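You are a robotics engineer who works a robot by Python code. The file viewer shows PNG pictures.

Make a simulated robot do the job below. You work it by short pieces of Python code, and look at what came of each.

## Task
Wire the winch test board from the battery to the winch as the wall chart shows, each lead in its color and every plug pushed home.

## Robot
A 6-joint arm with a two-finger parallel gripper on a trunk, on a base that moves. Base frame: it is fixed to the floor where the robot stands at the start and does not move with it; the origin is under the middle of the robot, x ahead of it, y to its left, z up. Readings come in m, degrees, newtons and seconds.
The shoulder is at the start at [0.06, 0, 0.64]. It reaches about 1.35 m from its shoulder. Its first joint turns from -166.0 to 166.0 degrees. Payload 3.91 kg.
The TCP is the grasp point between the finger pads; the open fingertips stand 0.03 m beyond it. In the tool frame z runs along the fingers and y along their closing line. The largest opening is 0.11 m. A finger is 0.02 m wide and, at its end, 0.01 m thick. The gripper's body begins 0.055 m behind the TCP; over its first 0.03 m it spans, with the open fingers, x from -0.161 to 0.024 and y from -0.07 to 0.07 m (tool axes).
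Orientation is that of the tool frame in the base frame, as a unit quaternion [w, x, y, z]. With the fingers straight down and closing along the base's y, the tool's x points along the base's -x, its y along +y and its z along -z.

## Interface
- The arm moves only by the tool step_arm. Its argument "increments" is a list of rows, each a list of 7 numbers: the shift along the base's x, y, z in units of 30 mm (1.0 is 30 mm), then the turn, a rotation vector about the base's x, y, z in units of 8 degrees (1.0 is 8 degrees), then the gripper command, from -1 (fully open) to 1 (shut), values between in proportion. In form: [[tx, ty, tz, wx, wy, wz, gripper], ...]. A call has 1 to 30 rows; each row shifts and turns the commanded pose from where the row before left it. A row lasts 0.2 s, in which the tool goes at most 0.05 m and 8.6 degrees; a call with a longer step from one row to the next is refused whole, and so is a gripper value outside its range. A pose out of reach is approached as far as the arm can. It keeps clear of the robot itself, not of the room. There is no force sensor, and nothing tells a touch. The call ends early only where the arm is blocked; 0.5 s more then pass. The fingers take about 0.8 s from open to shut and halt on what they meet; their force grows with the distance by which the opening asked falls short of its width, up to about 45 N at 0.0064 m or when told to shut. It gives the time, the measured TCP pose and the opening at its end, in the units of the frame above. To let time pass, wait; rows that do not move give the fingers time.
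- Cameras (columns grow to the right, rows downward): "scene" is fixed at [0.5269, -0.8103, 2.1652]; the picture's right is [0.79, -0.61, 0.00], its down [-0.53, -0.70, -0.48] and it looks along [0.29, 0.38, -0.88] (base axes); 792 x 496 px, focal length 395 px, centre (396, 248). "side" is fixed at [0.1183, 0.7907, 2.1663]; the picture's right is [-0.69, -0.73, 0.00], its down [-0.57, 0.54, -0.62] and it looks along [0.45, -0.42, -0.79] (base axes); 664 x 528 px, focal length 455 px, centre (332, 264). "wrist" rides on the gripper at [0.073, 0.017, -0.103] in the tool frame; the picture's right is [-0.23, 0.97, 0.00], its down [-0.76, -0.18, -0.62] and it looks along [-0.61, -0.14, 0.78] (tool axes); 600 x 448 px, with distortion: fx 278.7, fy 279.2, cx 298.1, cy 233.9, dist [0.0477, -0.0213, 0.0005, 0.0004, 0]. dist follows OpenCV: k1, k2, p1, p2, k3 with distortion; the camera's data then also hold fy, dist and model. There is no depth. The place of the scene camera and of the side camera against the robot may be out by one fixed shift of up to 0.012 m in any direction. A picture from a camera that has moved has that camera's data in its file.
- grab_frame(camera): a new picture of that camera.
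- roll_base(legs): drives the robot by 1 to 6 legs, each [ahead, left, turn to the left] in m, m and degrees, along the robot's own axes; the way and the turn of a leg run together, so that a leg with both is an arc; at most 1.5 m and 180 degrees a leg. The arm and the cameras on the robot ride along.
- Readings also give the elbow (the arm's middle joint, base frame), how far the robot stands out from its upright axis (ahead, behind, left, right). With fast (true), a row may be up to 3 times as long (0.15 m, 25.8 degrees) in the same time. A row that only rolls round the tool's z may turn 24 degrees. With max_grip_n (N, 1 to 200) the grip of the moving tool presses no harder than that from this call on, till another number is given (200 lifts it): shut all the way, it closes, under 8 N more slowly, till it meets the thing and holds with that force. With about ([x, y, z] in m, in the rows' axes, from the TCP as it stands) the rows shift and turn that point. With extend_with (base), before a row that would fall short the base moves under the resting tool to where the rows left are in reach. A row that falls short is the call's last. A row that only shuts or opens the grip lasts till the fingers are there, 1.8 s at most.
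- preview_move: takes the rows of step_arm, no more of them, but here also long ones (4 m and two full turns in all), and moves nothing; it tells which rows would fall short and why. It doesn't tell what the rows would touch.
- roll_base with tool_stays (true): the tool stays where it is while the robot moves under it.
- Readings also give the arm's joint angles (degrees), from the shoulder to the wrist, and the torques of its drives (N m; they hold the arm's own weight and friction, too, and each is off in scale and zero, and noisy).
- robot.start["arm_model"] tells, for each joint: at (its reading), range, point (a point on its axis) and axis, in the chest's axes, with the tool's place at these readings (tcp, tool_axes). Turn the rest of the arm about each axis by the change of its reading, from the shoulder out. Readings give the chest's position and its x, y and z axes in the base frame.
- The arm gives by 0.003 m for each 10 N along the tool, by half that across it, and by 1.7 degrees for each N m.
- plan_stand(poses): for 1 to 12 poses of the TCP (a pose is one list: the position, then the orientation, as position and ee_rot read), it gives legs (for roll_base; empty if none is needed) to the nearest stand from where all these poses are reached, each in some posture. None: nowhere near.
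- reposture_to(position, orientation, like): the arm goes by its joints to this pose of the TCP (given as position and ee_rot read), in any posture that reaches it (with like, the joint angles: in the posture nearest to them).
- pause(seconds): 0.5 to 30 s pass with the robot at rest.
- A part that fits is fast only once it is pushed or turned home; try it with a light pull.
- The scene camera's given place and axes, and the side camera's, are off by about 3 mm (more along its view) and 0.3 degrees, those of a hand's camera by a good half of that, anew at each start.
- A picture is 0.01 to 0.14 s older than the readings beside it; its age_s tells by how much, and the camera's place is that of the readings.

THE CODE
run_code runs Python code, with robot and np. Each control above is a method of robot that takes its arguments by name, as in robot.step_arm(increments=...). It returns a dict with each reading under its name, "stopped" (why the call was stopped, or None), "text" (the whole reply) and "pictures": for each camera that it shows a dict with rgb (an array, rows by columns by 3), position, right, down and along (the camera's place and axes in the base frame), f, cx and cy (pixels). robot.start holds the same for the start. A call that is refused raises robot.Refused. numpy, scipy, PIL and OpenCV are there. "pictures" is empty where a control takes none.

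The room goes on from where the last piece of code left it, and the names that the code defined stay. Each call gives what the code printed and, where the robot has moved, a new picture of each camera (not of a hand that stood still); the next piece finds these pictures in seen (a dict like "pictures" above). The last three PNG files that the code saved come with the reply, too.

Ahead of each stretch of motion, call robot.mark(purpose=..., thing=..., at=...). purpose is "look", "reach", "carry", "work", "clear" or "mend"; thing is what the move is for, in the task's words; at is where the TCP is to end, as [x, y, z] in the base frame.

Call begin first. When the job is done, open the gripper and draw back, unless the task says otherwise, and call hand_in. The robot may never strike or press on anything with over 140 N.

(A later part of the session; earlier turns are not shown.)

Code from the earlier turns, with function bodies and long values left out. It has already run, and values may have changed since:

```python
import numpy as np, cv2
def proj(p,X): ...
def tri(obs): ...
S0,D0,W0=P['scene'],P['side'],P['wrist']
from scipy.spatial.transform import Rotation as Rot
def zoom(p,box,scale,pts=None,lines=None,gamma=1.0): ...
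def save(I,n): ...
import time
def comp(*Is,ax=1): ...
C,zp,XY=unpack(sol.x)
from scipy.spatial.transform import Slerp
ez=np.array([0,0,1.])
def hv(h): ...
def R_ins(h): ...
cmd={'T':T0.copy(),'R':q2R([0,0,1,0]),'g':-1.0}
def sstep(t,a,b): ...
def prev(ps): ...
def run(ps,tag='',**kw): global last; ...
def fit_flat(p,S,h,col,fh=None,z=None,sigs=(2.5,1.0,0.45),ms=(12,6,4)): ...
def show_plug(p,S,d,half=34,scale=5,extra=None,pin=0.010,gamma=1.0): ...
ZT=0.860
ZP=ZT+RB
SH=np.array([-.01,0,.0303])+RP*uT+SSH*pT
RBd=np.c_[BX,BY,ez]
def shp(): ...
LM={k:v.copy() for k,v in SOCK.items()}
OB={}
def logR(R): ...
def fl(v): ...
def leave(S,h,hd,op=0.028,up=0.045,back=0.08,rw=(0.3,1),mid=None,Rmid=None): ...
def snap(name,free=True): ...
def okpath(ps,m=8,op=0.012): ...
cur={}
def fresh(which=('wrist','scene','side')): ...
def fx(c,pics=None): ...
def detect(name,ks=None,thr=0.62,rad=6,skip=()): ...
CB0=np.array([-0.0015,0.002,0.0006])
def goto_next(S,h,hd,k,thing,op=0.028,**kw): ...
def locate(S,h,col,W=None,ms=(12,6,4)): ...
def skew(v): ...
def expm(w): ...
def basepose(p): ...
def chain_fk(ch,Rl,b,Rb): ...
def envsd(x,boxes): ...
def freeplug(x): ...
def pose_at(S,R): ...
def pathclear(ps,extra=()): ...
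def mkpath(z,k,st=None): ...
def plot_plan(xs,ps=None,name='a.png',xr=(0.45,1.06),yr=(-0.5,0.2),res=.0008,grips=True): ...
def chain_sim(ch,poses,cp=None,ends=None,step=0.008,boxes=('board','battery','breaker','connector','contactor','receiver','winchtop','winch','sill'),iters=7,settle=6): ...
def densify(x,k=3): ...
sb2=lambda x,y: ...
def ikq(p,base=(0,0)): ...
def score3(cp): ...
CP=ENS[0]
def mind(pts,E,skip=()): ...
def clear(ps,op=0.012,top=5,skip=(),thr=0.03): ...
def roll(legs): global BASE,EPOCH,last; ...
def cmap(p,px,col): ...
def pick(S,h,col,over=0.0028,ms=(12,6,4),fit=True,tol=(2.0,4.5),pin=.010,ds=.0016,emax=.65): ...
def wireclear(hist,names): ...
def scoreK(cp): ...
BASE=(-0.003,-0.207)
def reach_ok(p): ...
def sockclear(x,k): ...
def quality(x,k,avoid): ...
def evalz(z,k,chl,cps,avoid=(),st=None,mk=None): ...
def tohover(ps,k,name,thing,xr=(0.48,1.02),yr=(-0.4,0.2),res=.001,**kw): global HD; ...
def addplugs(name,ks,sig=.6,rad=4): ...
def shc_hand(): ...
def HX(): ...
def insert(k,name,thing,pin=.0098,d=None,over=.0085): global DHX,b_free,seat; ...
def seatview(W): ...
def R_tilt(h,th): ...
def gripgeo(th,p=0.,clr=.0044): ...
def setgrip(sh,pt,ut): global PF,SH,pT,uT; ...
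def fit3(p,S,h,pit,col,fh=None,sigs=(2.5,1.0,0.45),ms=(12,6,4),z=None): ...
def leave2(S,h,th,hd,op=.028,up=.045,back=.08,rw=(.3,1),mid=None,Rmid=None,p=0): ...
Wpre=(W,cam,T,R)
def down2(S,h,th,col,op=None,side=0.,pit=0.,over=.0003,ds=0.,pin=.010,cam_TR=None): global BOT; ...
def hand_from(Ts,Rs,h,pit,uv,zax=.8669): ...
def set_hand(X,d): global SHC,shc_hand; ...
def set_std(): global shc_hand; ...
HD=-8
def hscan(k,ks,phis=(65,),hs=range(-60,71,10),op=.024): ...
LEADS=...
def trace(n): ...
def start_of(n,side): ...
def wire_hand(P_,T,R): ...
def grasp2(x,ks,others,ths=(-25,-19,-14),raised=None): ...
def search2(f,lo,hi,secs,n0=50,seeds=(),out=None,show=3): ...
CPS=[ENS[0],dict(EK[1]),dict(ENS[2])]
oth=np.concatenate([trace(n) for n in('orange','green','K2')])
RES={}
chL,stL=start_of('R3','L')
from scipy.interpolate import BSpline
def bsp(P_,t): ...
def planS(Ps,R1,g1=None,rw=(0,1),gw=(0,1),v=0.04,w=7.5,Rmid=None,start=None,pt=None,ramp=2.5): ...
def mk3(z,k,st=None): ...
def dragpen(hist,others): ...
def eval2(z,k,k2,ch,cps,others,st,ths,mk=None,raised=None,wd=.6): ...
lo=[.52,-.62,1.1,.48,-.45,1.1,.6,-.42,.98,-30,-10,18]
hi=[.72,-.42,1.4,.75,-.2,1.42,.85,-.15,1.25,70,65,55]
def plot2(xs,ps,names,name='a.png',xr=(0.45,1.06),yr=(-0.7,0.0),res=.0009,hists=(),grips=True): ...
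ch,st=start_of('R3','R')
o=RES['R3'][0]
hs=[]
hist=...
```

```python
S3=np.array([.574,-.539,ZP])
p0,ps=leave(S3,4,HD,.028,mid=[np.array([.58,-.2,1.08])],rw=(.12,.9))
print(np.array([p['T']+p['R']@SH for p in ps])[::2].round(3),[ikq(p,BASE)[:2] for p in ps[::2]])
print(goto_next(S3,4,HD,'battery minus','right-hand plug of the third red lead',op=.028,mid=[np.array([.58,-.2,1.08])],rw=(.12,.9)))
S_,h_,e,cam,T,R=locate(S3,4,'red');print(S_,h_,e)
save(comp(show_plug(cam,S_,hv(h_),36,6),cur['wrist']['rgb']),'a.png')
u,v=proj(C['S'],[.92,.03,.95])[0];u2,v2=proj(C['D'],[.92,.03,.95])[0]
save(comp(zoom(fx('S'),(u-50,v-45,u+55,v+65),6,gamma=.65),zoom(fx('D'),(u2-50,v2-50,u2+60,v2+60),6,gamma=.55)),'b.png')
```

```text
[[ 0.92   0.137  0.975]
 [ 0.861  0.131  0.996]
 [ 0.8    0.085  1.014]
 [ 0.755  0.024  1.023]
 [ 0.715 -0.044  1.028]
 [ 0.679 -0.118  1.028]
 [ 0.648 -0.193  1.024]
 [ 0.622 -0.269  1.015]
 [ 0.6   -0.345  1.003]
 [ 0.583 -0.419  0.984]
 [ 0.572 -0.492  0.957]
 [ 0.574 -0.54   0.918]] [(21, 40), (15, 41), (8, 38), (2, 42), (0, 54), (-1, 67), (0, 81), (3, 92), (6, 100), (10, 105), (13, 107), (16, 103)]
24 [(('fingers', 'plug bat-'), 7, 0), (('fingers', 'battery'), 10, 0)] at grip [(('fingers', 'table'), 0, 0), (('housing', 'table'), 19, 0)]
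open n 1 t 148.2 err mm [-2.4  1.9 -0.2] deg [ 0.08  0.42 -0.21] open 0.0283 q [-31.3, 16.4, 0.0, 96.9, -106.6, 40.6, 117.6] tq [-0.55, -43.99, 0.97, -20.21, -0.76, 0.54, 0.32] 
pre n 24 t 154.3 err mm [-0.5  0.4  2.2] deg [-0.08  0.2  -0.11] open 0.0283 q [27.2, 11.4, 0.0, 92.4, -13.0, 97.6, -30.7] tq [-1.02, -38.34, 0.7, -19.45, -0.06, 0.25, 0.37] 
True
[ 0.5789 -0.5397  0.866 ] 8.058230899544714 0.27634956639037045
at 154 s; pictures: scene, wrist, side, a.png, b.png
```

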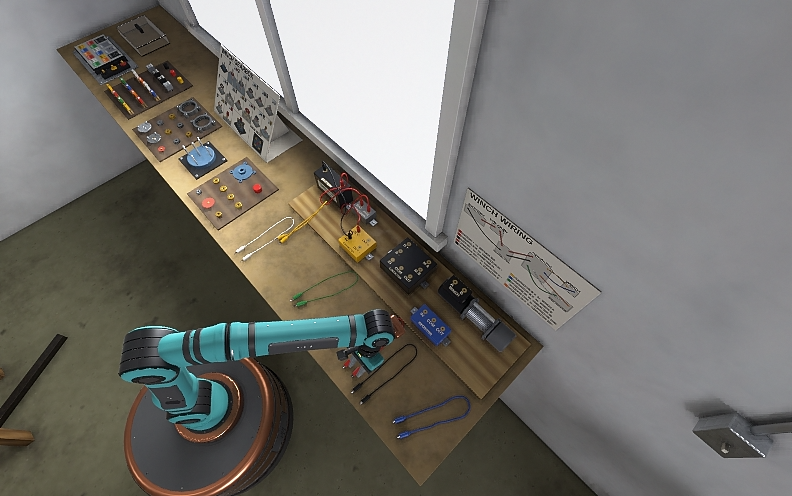

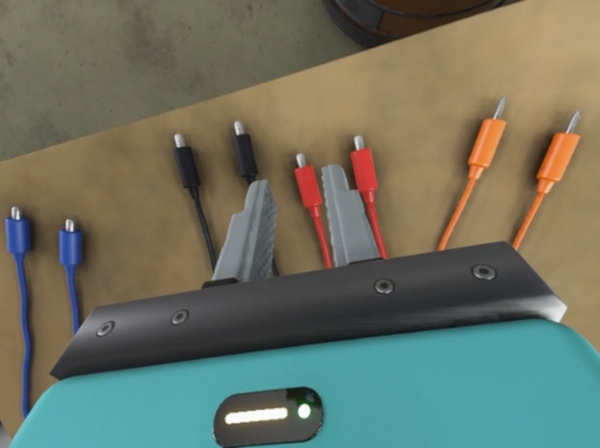

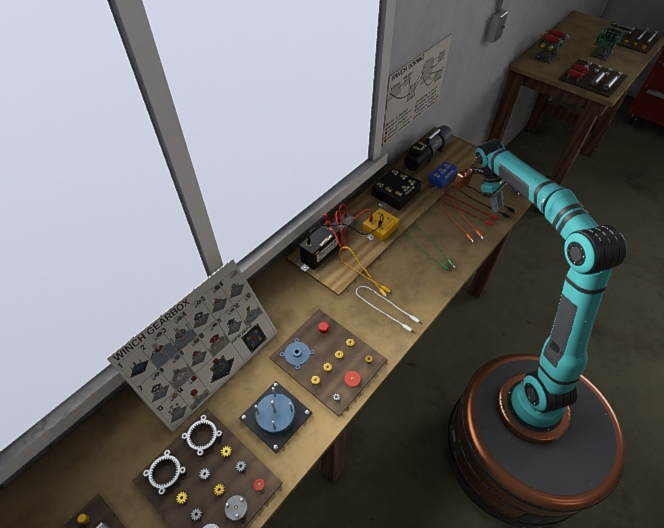

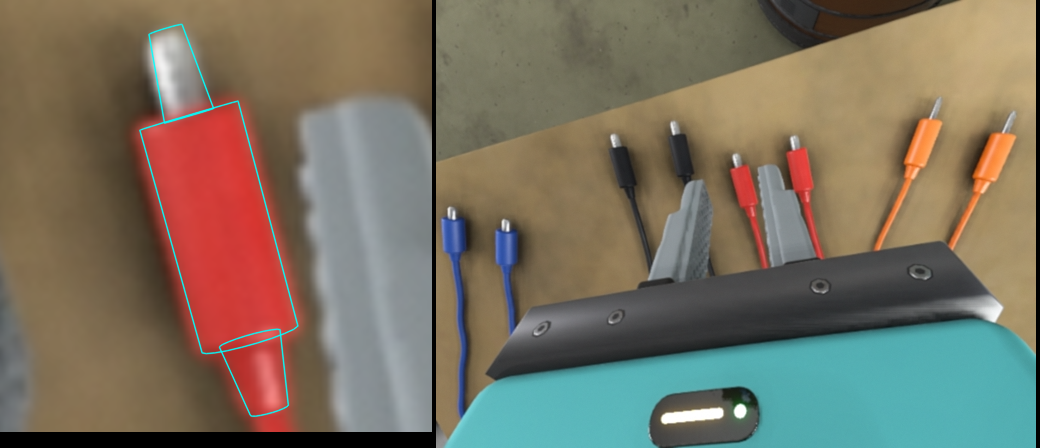

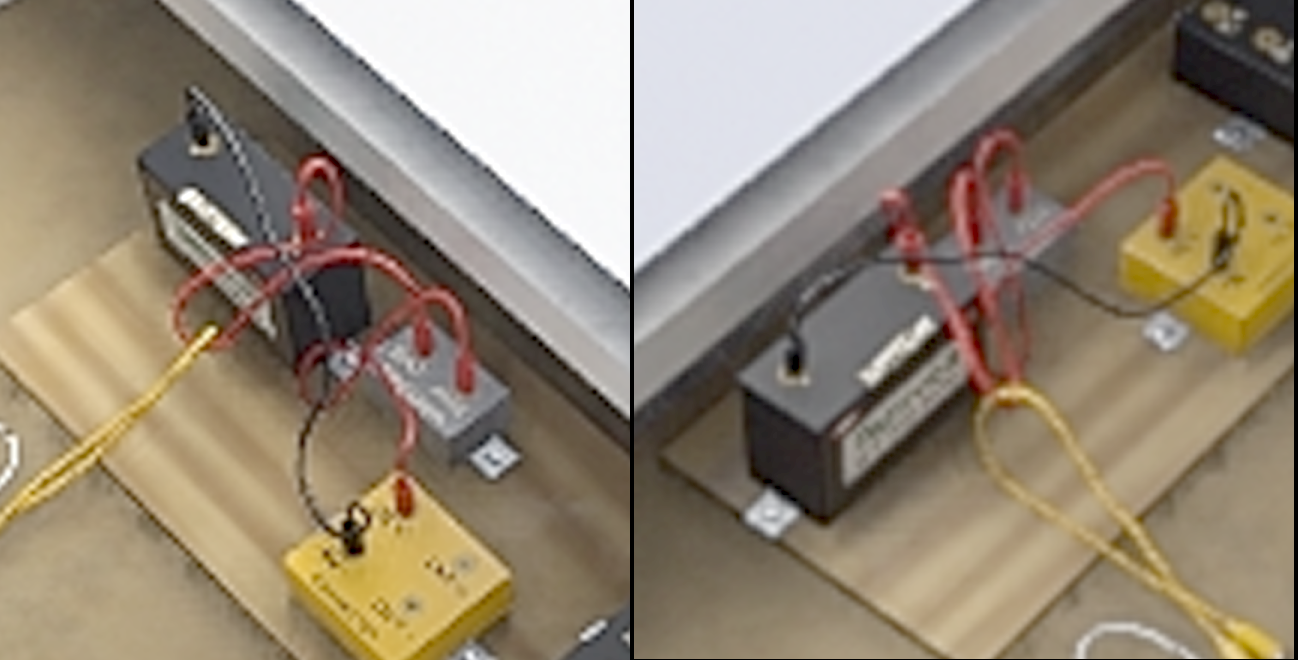

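```python
print(pick(S_,h_,'red'))
for n_,s_,hh,c_ in(('R3 left',(.575,-.498),8,'red'),('K2 left',(.555,-.580),3,'black'),('K2 right',(.555,-.623),1,'black'),('or L',(.586,-.376),-16,'orange'),('or R',(.572,-.418),-18,'orange'),('bl L',(.605,-.728),-16,'blue'),('bl R',(.59,-.77),-16,'blue')):
    try: print(n_,fit_flat(cam,np.r_[s_,ZP],hh,c_))
    except Exception as e_: print(n_,e_)
```

```text
plug [ 0.5789 -0.5397  0.866 ] 8.1 0.28
[(('fingers', 'table'), -3, 0), (('housing', 'table'), 16, 0)]
down n 5 t 155.5 err mm [-1.8  2.7  2.2] deg [ 0.09  0.38 -0.09] open 0.0283 q [26.2, 12.3, 0.0, 96.2, -14.0, 92.6, -32.5] tq [-0.94, -34.55, 0.67, -16.57, 0.08, -0.2, 0.25] 
at bottom: along 2.5 side -2.7 dh 1.2 e 0.36 corner z 0.86
close n 1 t 156.1 err mm [-1.5  2.5  2.2] deg [-0.    0.48  0.04] open 0.0115 q [26.1, 12.4, 0.0, 96.1, -14.1, 92.7, -32.5] tq [-1.26, -33.24, 1.36, -15.91, 0.28, -0.55, 0.27] 
in hand [ 2.59 -0.5 ] 155.6
True
R3 left (array([ 0.5731, -0.5   ,  0.866 ]), np.float64(6.672937134439511), 0.3147952372538497)
K2 left (array([ 0.5517, -0.5801,  0.866 ]), np.float64(2.879619470211835), 0.3336960800611073)
K2 right (array([ 0.5539, -0.6241,  0.866 ]), np.float64(3.4861650701513667), 0.3857691597568083)
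or L (array([ 0.5831, -0.3762,  0.866 ]), np.float64(-20.669628772218914), 0.41571133671865235)
or R (array([ 0.5684, -0.4176,  0.866 ]), np.float64(-20.67483307891198), 0.4176574003562636)
bl L (array([ 0.6028, -0.7303,  0.866 ]), np.float64(-18.785281147840646), 0.3741465272665005)
bl R (array([ 0.5878, -0.7721,  0.866 ]), np.float64(-18.49623678231728), 0.3572379110188544)
at 156 s; pictures: scene, wrist, side, a.png
```

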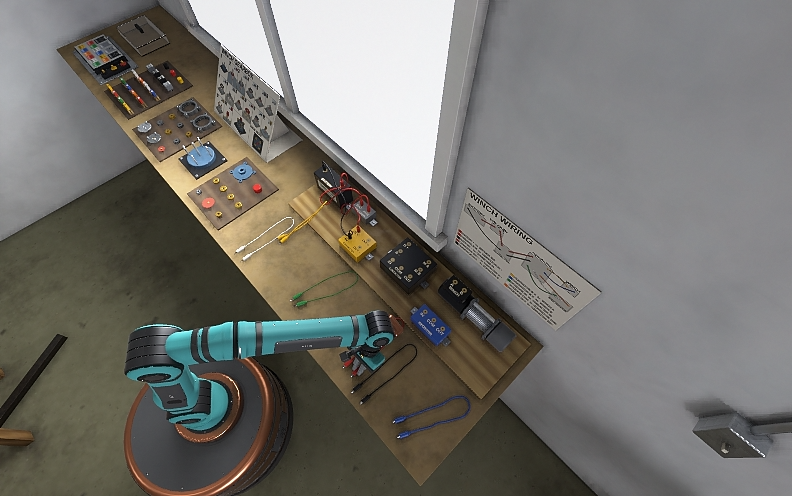

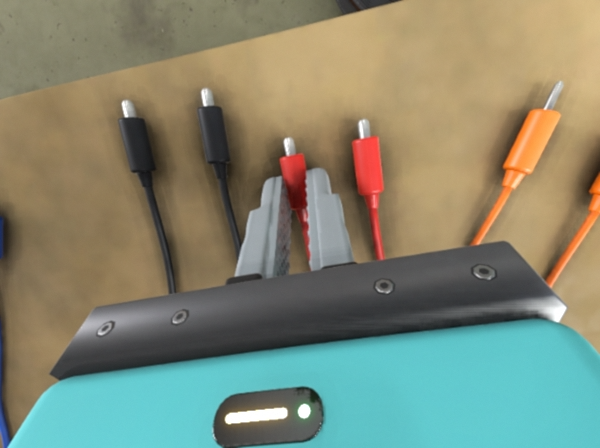

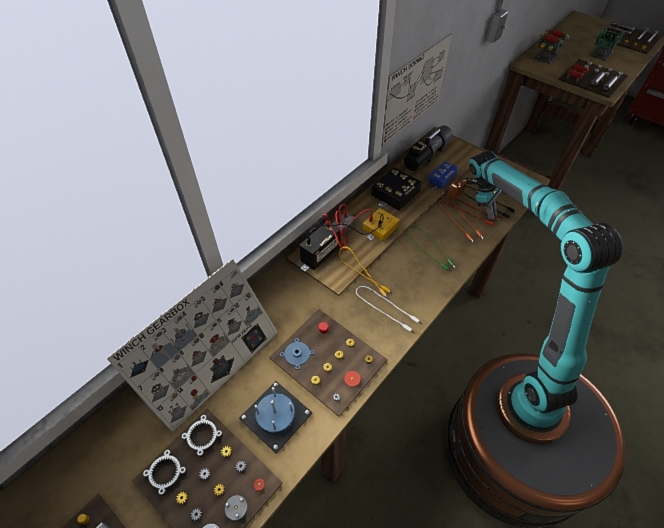

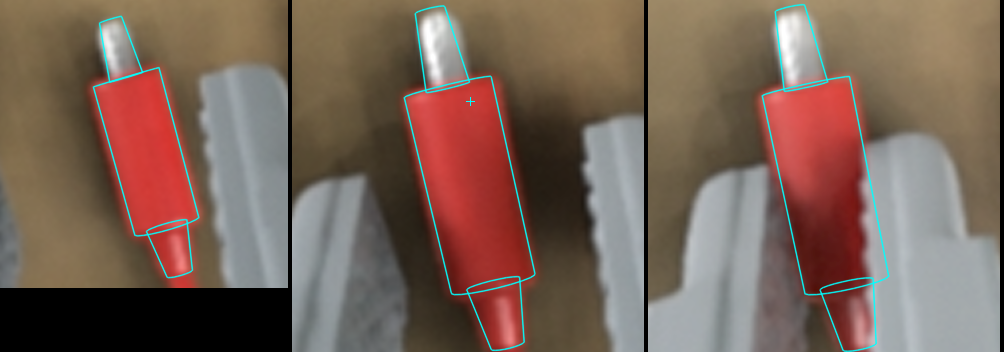

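```python
LEADS['R3']=((.5731,-.500),6.7,LEADS['R3'][2],(.5785,-.540),8)
ch,_=start_of('R3','R');a=shp()
psA=planS([a+[0,0,.08],[.61,-.52,1.10],[.62,-.46,1.24]],R_tilt(48,35),rw=(.05,1),v=.042);print(len(psA),clear(psA[1:]),prev(psA))
chA=[]
for cp in CPS[:2]:
    x,c_,hist=chain_sim(ch,[dict(cmd)]+psA,cp,step=.012);chA.append(c_);print(x[10].round(2),freeplug(x),dragpen(hist,oth))
def mkB(z,k,st=None):
    st=st or cmd;goal=LM[k]+[0,0,.024]-CB0
    return planS([z[0:3],z[3:6],goal+[-.03*np.cos(np.radians(z[8])),-.03*np.sin(np.radians(z[8])),.06],goal+[0,0,.025],goal],R_ins(z[8]),Rmid=R_tilt(z[6],z[7]),rw=(0,.85),v=.036,start=st)
def evB(z,chs,cps,st):
    out=[eval2(z,'out+','B+',c_,[cp],oth,st,(-25,-19,-14),mkB) for c_,cp in zip(chs,cps)]
    if any(o[1] is None for o in out): return out[0]
    sc=[]
    for o in out:
        w=densify(o[1][0]);m=(w[:,0]>.82)&(w[:,0]<.87);sc.append(o[0]-max(0,w[m,1].max()+.155)*.5 if m.any() else o[0])
    return (np.mean(sc)+min(sc))/2,[o[1][0] for o in out],out[0][2],min(o[3] for o in out)
loB=[.5,-.48,1.1,.5,-.42,.98,20,20,18];hiB=[.72,-.25,1.38,.8,-.15,1.25,85,65,55]
for i in(0,1): RES['B%d'%i]=search2(lambda z:evB(z,[chA[i]],[CPS[i]],psA[-1]),loB,hiB,60,n0=35)
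RES['B01']=search2(lambda z:evB(z,chA,CPS[:2],psA[-1]),loB,hiB,80,n0=15,seeds=[RES['B0'][0][1],RES['B1'][0][1]])
```

```text
L 0.435
15 [(('fingers', 'table'), 28, 0)] every row is in reach
[ 0.74 -0.37  1.14] (array([ 0.663, -0.363,  0.906]), 14, 85) 0
[ 0.69 -0.42  1.09] (array([ 0.569, -0.453,  0.869]), 33, 57) 0
n 522
  0.02 0.026 21 [ 0.5  -0.48  1.14  0.5  -0.42  1.08 72.23 65.   53.57] [(array([ 0.648, -0.335,  0.866]), 56, 0)]
  0.02 0.026 21 [ 0.51 -0.48  1.21  0.5  -0.39  1.04 76.   65.   55.  ] [(array([ 0.643, -0.332,  0.866]), 54, 0)]
  0.019 0.026 22 [ 0.5  -0.48  1.17  0.51 -0.39  1.01 68.38 61.78 55.  ] [(array([ 0.643, -0.333,  0.866]), 54, 0)]
n 451
  0.022 0.028 19 [ 0.59 -0.29  1.29  0.71 -0.32  0.98 74.39 65.   47.51] [(array([ 0.629, -0.349,  0.866]), 48, -1)]
  0.022 0.028 19 [ 0.61 -0.27  1.24  0.69 -0.27  0.98 79.51 65.   53.31] [(array([ 0.624, -0.348,  0.866]), 47, -1)]
  0.022 0.028 19 [ 0.62 -0.25  1.24  0.64 -0.28  1.   71.97 55.32 49.69] [(array([ 0.623, -0.337,  0.866]), 46, -1)]
n 301
  0.017 0.026 22 [ 0.6  -0.48  1.38  0.51 -0.42  1.01 51.11 59.69 55.  ] [(array([ 0.65 , -0.321,  0.866]), 55, -1), (array([ 0.632, -0.363,  0.866]), 50, -1)]
  0.016 0.026 22 [ 0.59 -0.48  1.38  0.51 -0.42  1.01 44.69 60.6  51.32] [(array([ 0.65 , -0.318,  0.866]), 54, -1), (array([ 0.634, -0.359,  0.866]), 50, -1)]
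  0.015 0.023 22 [ 0.56 -0.48  1.37  0.52 -0.42  0.99 80.89 54.8  52.36] [(array([ 0.635, -0.312,  0.866]), 50, 0), (array([ 0.62 , -0.358,  0.866]), 48, -1)]
at 156 s; pictures: scene, wrist, side
```

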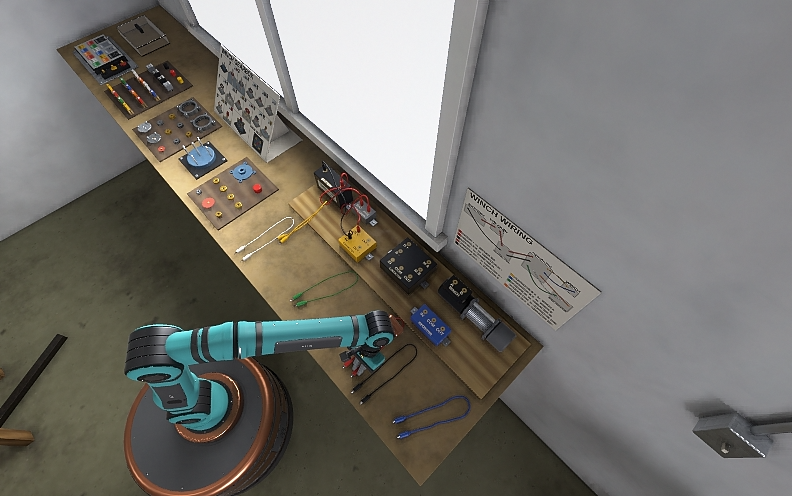

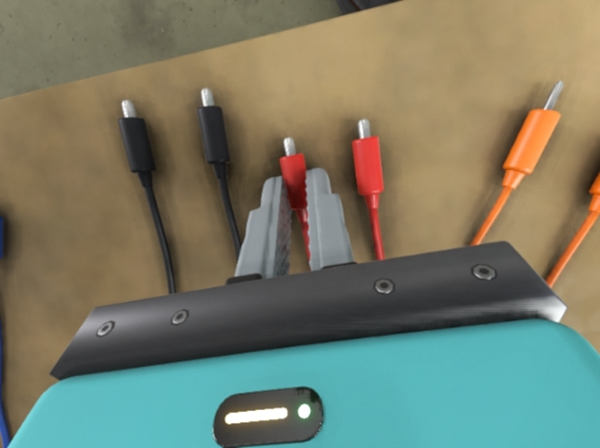

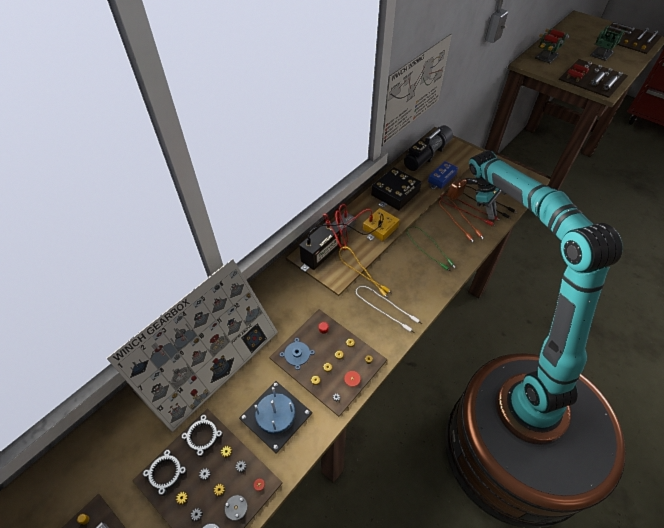

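```python
Wp=Wpre[1];I1=zoom(Wp,(0,270,100,380),7,gamma=.8)
u,v=proj(C['S'],[.76,-.48,ZT])[0];I2=zoom(dict(C['S'],rgb=S0['rgb']),(u-25,v-25,u+25,v+25),14,gamma=.7)
save(comp(I1,I2),'a.png')
```

```text
at 156 s; pictures: a.png
```

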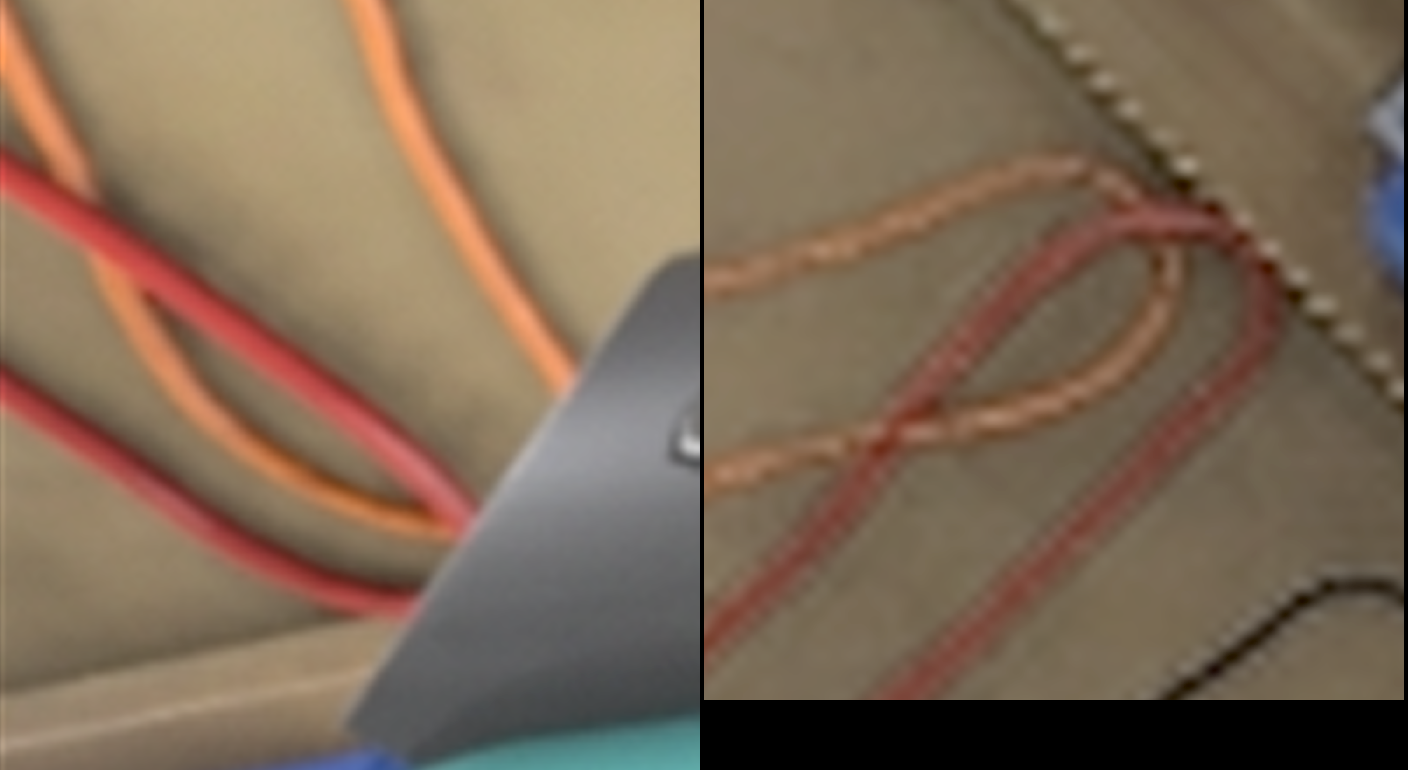

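```python
stA0=dict(cmd);a=shp()
psA=planS([a+[0,0,.08],[.585,-.52,1.10],[.58,-.47,1.235]],R_tilt(50,40),rw=(.05,1),v=.04)
if okpath(psA):
    robot.mark(purpose='carry',thing='third red lead to connector OUT+',at=fl(LM['out+']-R_ins(50)@SH));run(psA,'lift3');fresh()
    hs=[]
    for cp in CPS[:2]:
        x,c_,hist=chain_sim(ch,[stA0]+psA,cp,step=.012);hs.append(x);print(x[10].round(2),freeplug(x))
    def two(X,half=70,sc=5,lines=None,name='a.png',pts=None):
        out=[];bx=[]
        for c in 'SD':
            u,v=proj(C[c],X)[0].round();b=(u-half,v-half,u+half,v+half);bx.append(b);out.append(zoom(fx(c),b,sc,pts,lines,.65 if c=='S' else .55))
        save(comp(*out),name);return bx
    bx=two(np.array([.64,-.42,1.05]),lines=hs)
```

```text
lift3 n 15 t 159.6 err mm [-0.9  1.5 -0.4] deg [-0.27  0.29 -0.18] open 0.0114 q [40.9, 0.5, 0.0, 73.3, 41.0, 103.0, -80.4] tq [-0.92, -26.24, 1.04, -18.0, 1.19, -0.24, 0.37] 
[ 0.7  -0.38  1.15] (array([ 0.622, -0.372,  0.909]), 19, 86)
[ 0.65 -0.43  1.09] (array([ 0.531, -0.457,  0.869]), 31, 58)
at 161 s; pictures: scene, wrist, side, a.png
```

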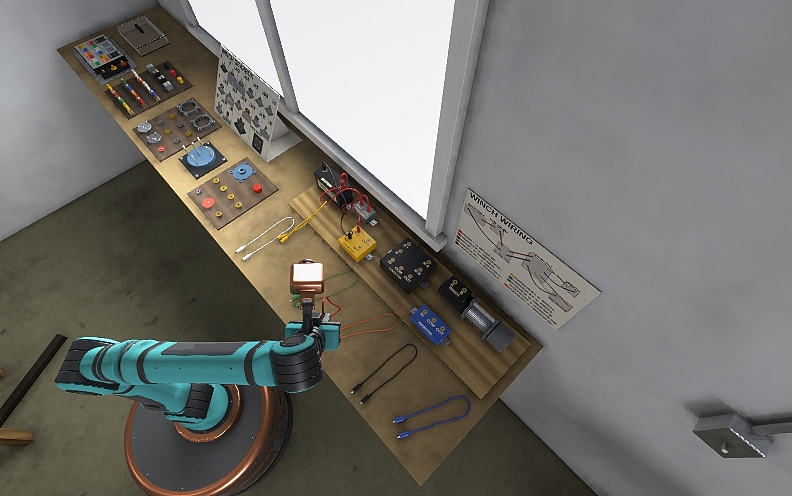

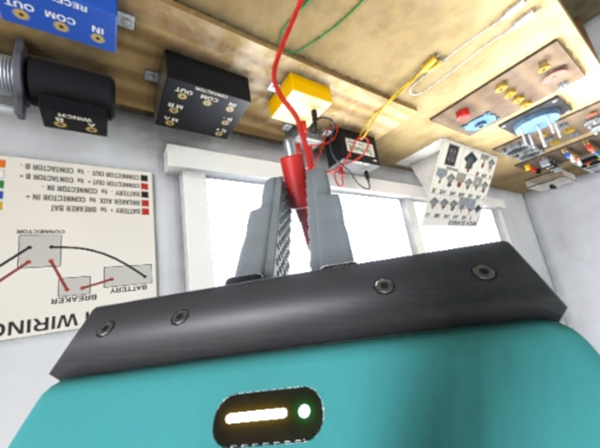

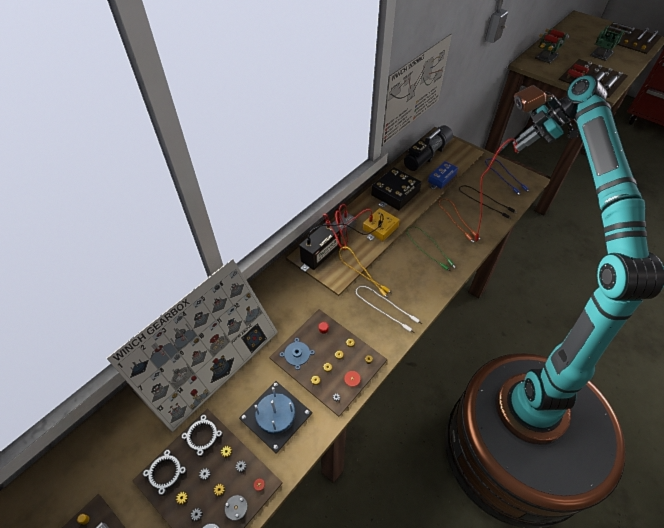

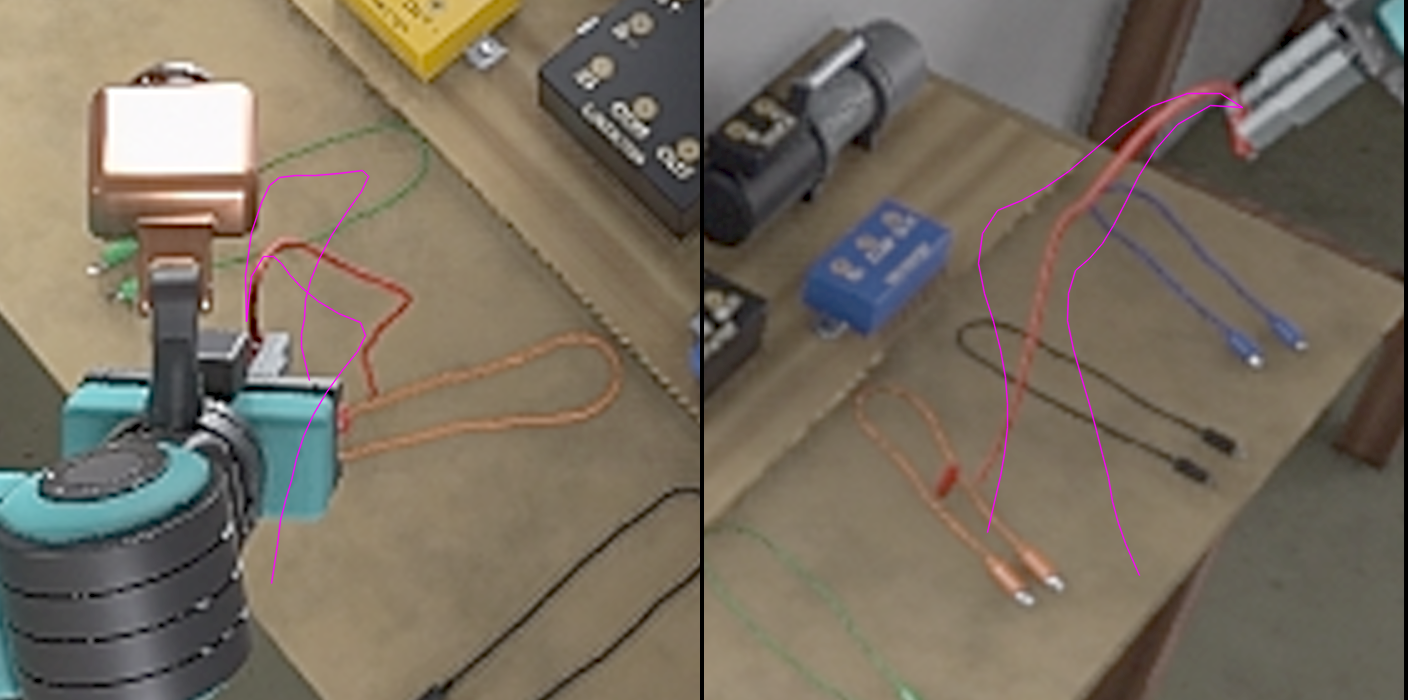

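```python
fresh();bx=two(np.array([.64,-.42,1.05]),lines=None);print(bx)
W=snap('view8');Tl=detect('view8',rad=5);save(comp(zoom(W,(0,0,330,230),4,gamma=1.1),Tl,ax=0),'b.png')
```

```text
[(np.float64(272.0), np.float64(246.0), np.float64(412.0), np.float64(386.0)), (np.float64(408.0), np.float64(121.0), np.float64(548.0), np.float64(261.0))]
at 168 s; pictures: a.png, b.png
```

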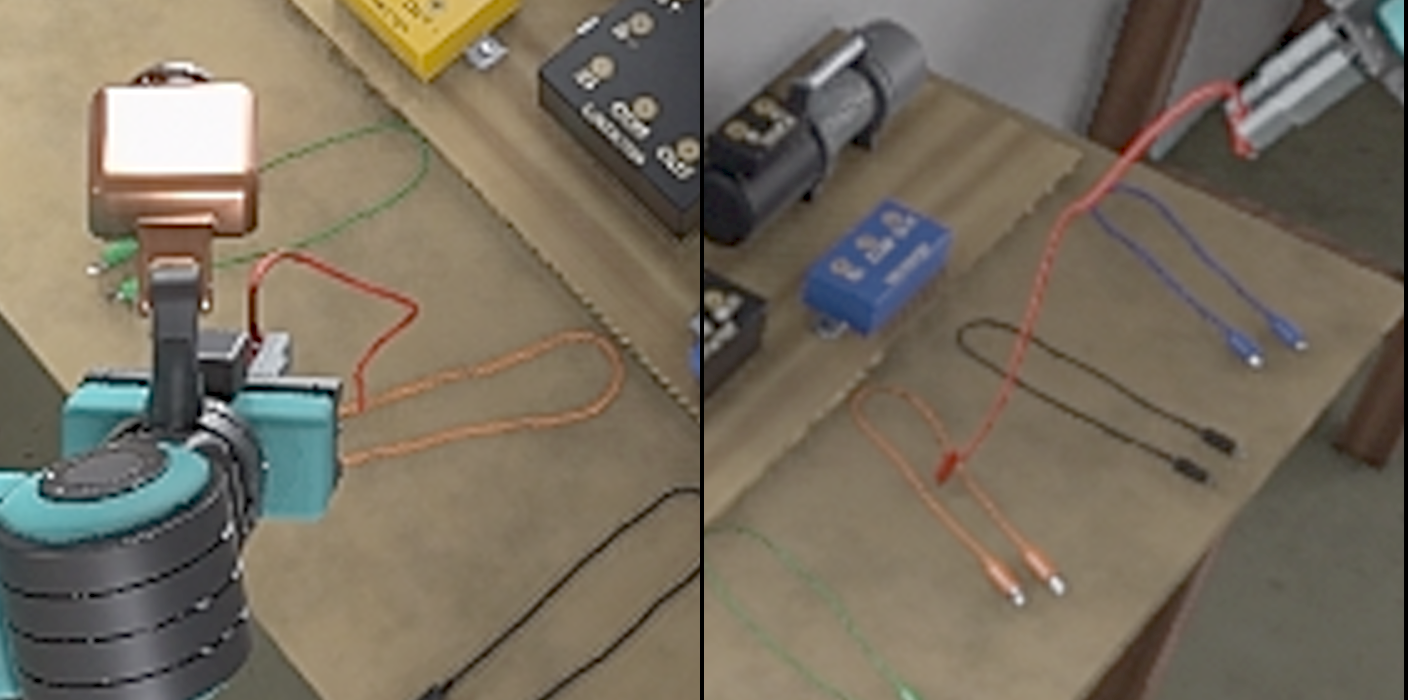

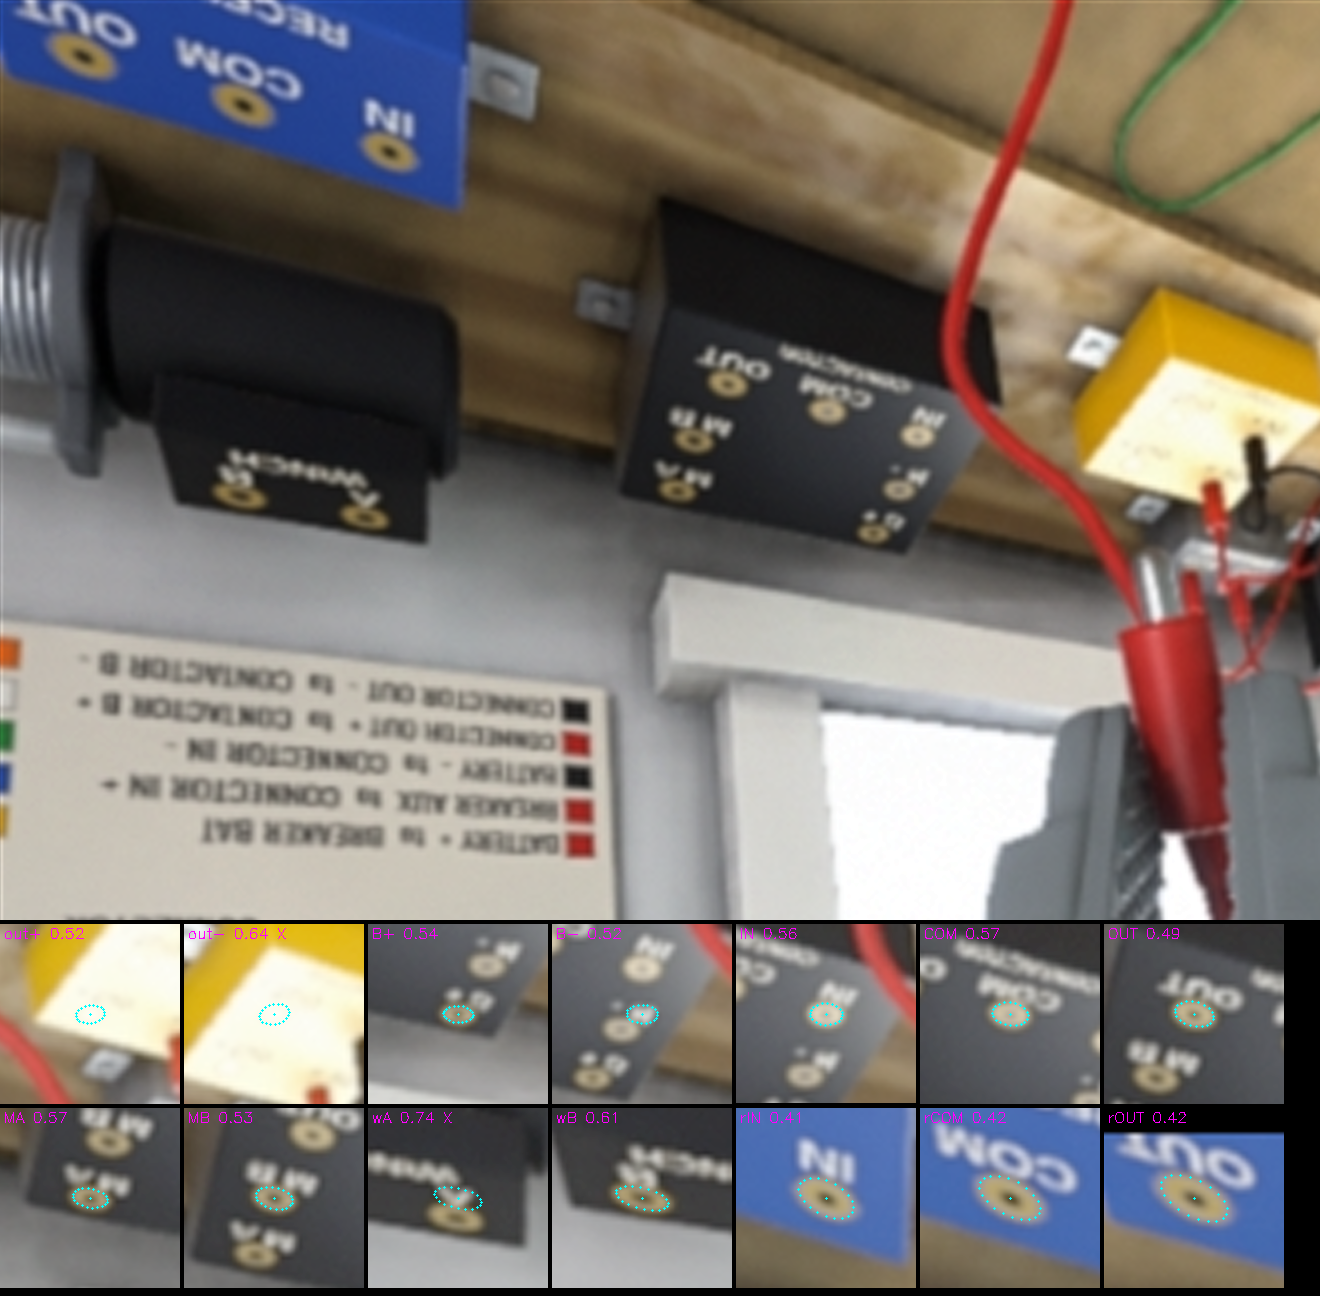

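```python
del OB[('view8','out+')];del OB[('view8','B-')]
Is=[];ts=[]
for i in range(8):
    r=robot.grab_frame(camera='side');p=r['pictures']['side'];ts.append(r.get('time_s'));Is.append(zoom(dict(C['D'],rgb=p['rgb']),(445,130,525,235),4,None,None,.55))
print(ts,r['text'][:300]);save(comp(comp(*Is[:4]),comp(*Is[4:]),ax=0),'a.png')
```

```text
[None, None, None, None, None, None, None, None] taken
at 174 s; pictures: a.png
```

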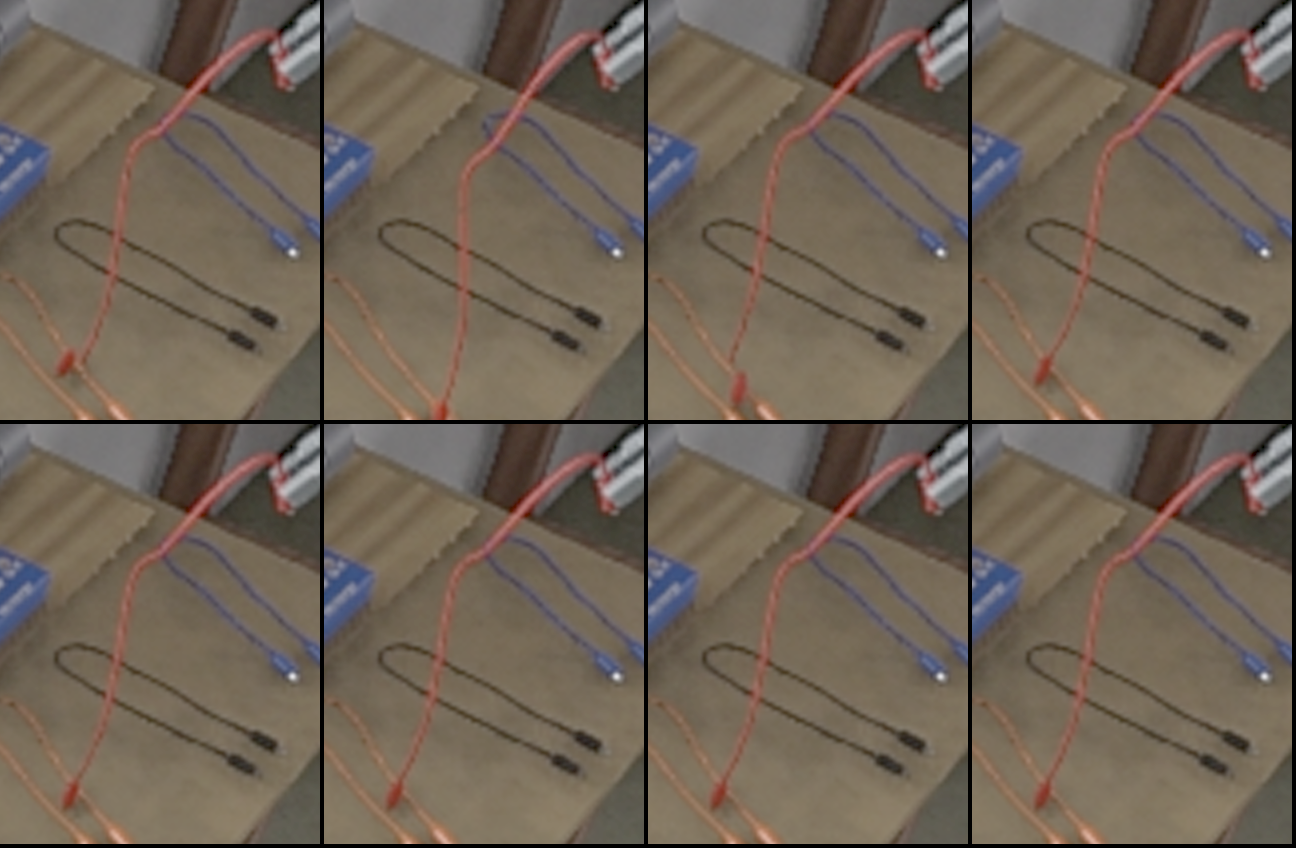

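```python
def chain_sim(ch,poses,cp=None,ends=None,step=0.008,boxes=('board','battery','breaker','connector','contactor','receiver','winchtop','winch','sill','wall'),iters=7,settle=6,bases=None):
    cp=cp or CP;Rl=ch['Rl'].copy();n=len(Rl);l=ch['l'];M=n+3
    if 'rest' not in ch: ch=dict(ch,rest=Rot.from_matrix(Rl).as_rotvec())
    rest=ch['rest']*cp.get('al',1)
    m=np.r_[np.full(n,l[0]),cp['mp']*.55,cp['mp']*.45,0];rad=np.r_[np.full(n,.0018),.006,.006,.002]
    mask=(np.arange(n)[None,:]<np.minimum(np.arange(M),n)[:,None]).astype(float)
    B=bases or [basepose(p) for p in poses];seq=[];kk=cp['k']/l[0]*np.array([cp.get('tw',1),1,1])
    for (b0,R0_),(b1,R1_) in zip(B[:-1],B[1:]):
        w=logR(R1_@R0_.T);k=max(1,int(np.ceil(max(np.linalg.norm(b1-b0)/step,np.linalg.norm(w)/.06))))
        seq+=[(b0+(b1-b0)*t,expm(w*t)@R0_,None) for t in np.arange(1,k+1)/k]
    x,F=chain_fk(ch,Rl,*B[0]);xe=x[-3:].copy()
    for S_,d_ in ends or []:
        x1=np.array([S_,S_+d_*.027,S_-d_*.009]);k=max(1,int(np.ceil(np.abs(x1-xe).max()/.005)));seq+=[(*B[-1],xe+(x1-xe)*t) for t in np.arange(1,k+1)/k];xe=x1
    seq+=[(*B[-1],xe if ends else None)]*settle;Nf=np.where(envsd(x,boxes)[0]<rad+.001,m,0);Kc=300.;hist=[]
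    for b,Rb,xe in seq:
        xp=x.copy();R_=Rl.copy();w=np.zeros((n,3));th0=Rot.from_matrix(Rl).as_rotvec()
        for it in range(iters):
            x,F=chain_fk(ch,R_,b,Rb)
            J=(-skew(x[:,None]-x[None,:n])@F[None,:n])*mask[:,:,None,None];J=J.transpose(0,2,1,3).reshape(M,3,3*n)
            sd,nn=envsd(x,boxes);pen=rad-sd;dx=x-xp;dt_=dx-(dx*nn).sum(1)[:,None]*nn
            eps=max(.02*.35**it,3e-4);cw=cp['M0']/np.maximum(np.linalg.norm(w,axis=1),eps)+.002
            cf=cp['mu']*Nf/np.maximum(np.linalg.norm(dt_,axis=1),max(.004*.4**it,1e-4))
            NN=nn[:,:,None]*nn[:,None,:];visc=(m+.01)*cp.get('vs',8)
            A0=cf[:,None,None]*(np.eye(3)-NN)+visc[:,None,None]*np.eye(3);g0=m[:,None]*ez+cf[:,None]*dt_+visc[:,None]*dx
            if xe is not None: A0[-3:]+=2000*np.eye(3);g0[-3:]+=2000*(x[-3:]-xe)
            act=pen>-2e-4;J2=J.reshape(-1,3*n);th=th0+w;a_=np.linalg.norm(th,axis=1)+1e-9;ex=np.maximum(a_-cp.get('lim',9),0);kl=.5
            for _ in range(3):
                A=A0+(act*Kc)[:,None,None]*NN;g=g0-(act*Kc*pen)[:,None]*nn
                H_=J2.T@(A@J).reshape(-1,3*n)+np.diag(((cw+kl*(ex>0))[:,None]+kk).ravel());dw=-np.linalg.solve(H_,J2.T@g.ravel()+(cw[:,None]*w+kk*(th-rest)+(kl*ex/a_)[:,None]*th).ravel())
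                pn=pen-((J@dw)*nn).sum(1);a2=pn>0
                if (a2==act).all(): break
                act=a2
            Nf=.5*Nf+.5*np.minimum(Kc*np.maximum(pn,0)*act,1.5);dw=dw.reshape(n,3);dw*=min(1,.25/(np.abs(dw).max()+1e-9));w+=dw;R_=expm(w)@Rl
        Rl=R_;x,F=chain_fk(ch,Rl,b,Rb);hist.append(x[:n+1])
    return x[:n+1],dict(ch,Rl=Rl),hist
tS=np.array([(255,340),(253,290),(268,256),(293,249),(350,276),(412,303),(388,333),(366,362),(367,402)])/5+bx[0][:2]
tD=(np.array([(1243,110),(1232,88),(1205,93),(1160,125),(1115,175),(1075,208),(1052,245),(1032,320),(1012,395),(992,445),(968,475)])-[704,0])/5+bx[1][:2]
plD=(np.array([958,502])-[704,0])/5+bx[1][:2]
print('kink',tri([(C['S'],*tS[5]),(C['D'],*((np.array([1065,222])-[704,0])/5+bx[1][:2]))]))
def cdist(c,x,t):
    q=proj(C[c],densify(x,6));return np.linalg.norm(t[:,None]-q[None],axis=2).min(1)
def fitres(z):
    cp={'M0':1e-4,'k':np.exp(z[0]),'mp':np.exp(z[1]),'mu':.7,'lim':9,'al':z[3],'tw':np.exp(z[2])}
    x,c_,_=chain_sim(ch,[stA0]+psA,cp,step=.02,iters=5,settle=50)
    return np.r_[cdist('S',x,tS),cdist('D',x,tD),(proj(C['D'],x[-1])[0]-plD)*.5],x,c_,cp
from scipy.optimize import minimize
t=time.time();best=[]
for z0 in([np.log(.0009),np.log(.2),0,1],[np.log(.0013),np.log(.2),-1,.6]):
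    so=minimize(lambda z:np.mean(fitres(z)[0]**2),z0,method='Nelder-Mead',options={'maxfev':130,'initial_simplex':np.array(z0)+np.r_[[np.zeros(4)],np.diag([.4,.4,.8,-.3])]});r_,x,c_,cp=fitres(so.x);best.append((so.fun,x,c_,cp));print(round(so.fun**.5,2),cp,freeplug(x),round(time.time()-t))
two(np.array([.64,-.42,1.05]),lines=[b[1] for b in best])
```

```text
kink (array([ 0.6744, -0.4475,  1.1292]), [0.8, 0.8])
4.57 {'M0': 0.0001, 'k': np.float64(0.0011328325901677407), 'mp': np.float64(0.1924860622493204), 'mu': 0.7, 'lim': 9, 'al': np.float64(1.052478595428504), 'tw': np.float64(3.0495957987404987)} (array([ 0.619, -0.378,  0.871]), -21, 87) 21
4.94 {'M0': 0.0001, 'k': np.float64(0.001548520937272971), 'mp': np.float64(0.24107203839798358), 'mu': 0.7, 'lim': 9, 'al': np.float64(0.483809281270678), 'tw': np.float64(0.49977652356337854)} (array([ 0.623, -0.421,  0.871]), 59, 77) 42
at 174 s; pictures: a.png
```

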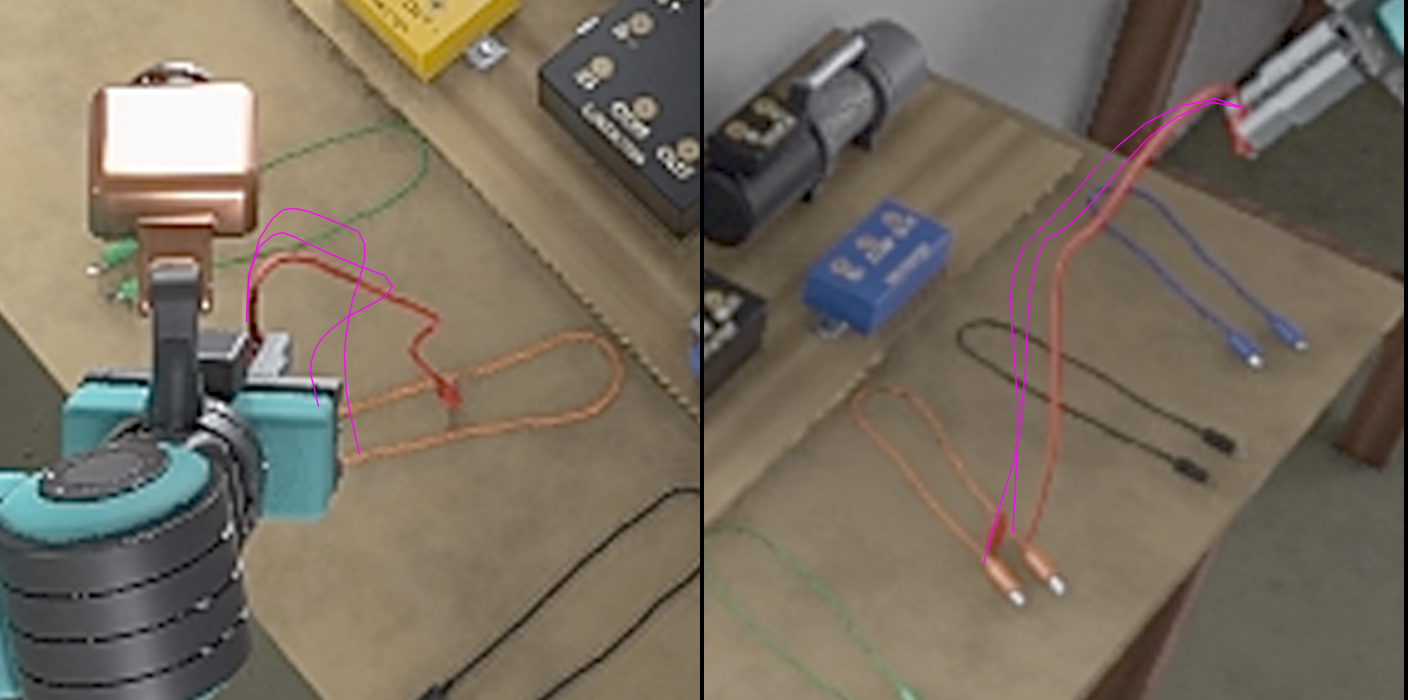

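```python
FR=[]
for i in range(3):
    for c,n in(('S','scene'),('D','side')): FR.append((c,robot.grab_frame(camera=n)['pictures'][n]['rgb']))
t=time.time();best=[]
def fitres(z):
    cp={'M0':2e-5,'k':np.exp(z[0]),'mp':np.exp(z[1]),'mu':.7,'lim':9,'al':z[3],'tw':np.exp(z[2]),'vs':2}
    x,c_,_=chain_sim(ch,[stA0]+psA,cp,step=.025,iters=5,settle=40)
    return np.r_[cdist('S',x,tS),cdist('D',x,tD),(proj(C['D'],x[-1])[0]-plD)*.5],x,c_,cp
for z0 in([np.log(.0011),np.log(.2),3,1],[np.log(.0013),np.log(.3),0,1],[np.log(.001),np.log(.15),-2,1]):
    so=minimize(lambda z:np.mean(fitres(z)[0]**2),z0,method='Nelder-Mead',options={'maxfev':160,'initial_simplex':np.array(z0)+np.r_[[np.zeros(4)],np.diag([.4,.4,.8,-.3])]});r_,x,c_,cp=fitres(so.x);best.append((so.fun,x,c_,cp));print(round(so.fun**.5,2),{a_:round(float(b_),5) for a_,b_ in cp.items()},freeplug(x),x[10].round(3),round(time.time()-t))
out=[]
for j,c in enumerate('SD'):
    ims=np.array([im for c_,im in FR if c_==c]+[cur['scene' if c=='S' else 'side']['rgb']]).astype(float);sc=ims[...,0]-ims[...,1];I=np.take_along_axis(ims,sc.argmax(0)[None,...,None],0)[0].astype(np.uint8)
    out.append(zoom(dict(C[c],rgb=I),bx[j],5,None,[b[1] for b in best],.6))
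save(comp(*out),'a.png')
```

```text
2.35 {'M0': 2e-05, 'k': 0.00101, 'mp': 0.245, 'mu': 0.7, 'lim': 9.0, 'al': 0.8317, 'tw': 24.89693, 'vs': 2.0} (array([ 0.664, -0.425,  0.879]), 118, 64) [ 0.682 -0.443  1.117] 26
3.95 {'M0': 2e-05, 'k': 0.00162, 'mp': 0.27315, 'mu': 0.7, 'lim': 9.0, 'al': 0.8453, 'tw': 0.75958, 'vs': 2.0} (array([ 0.6  , -0.335,  0.925]), -45, 21) [ 0.688 -0.43   1.125] 52
4.55 {'M0': 2e-05, 'k': 0.001, 'mp': 0.15002, 'mu': 0.7, 'lim': 9.0, 'al': 0.99997, 'tw': 0.13535, 'vs': 2.0} (array([ 0.661, -0.456,  0.884]), 108, 72) [ 0.664 -0.379  1.117] 78
at 174 s; pictures: a.png
```

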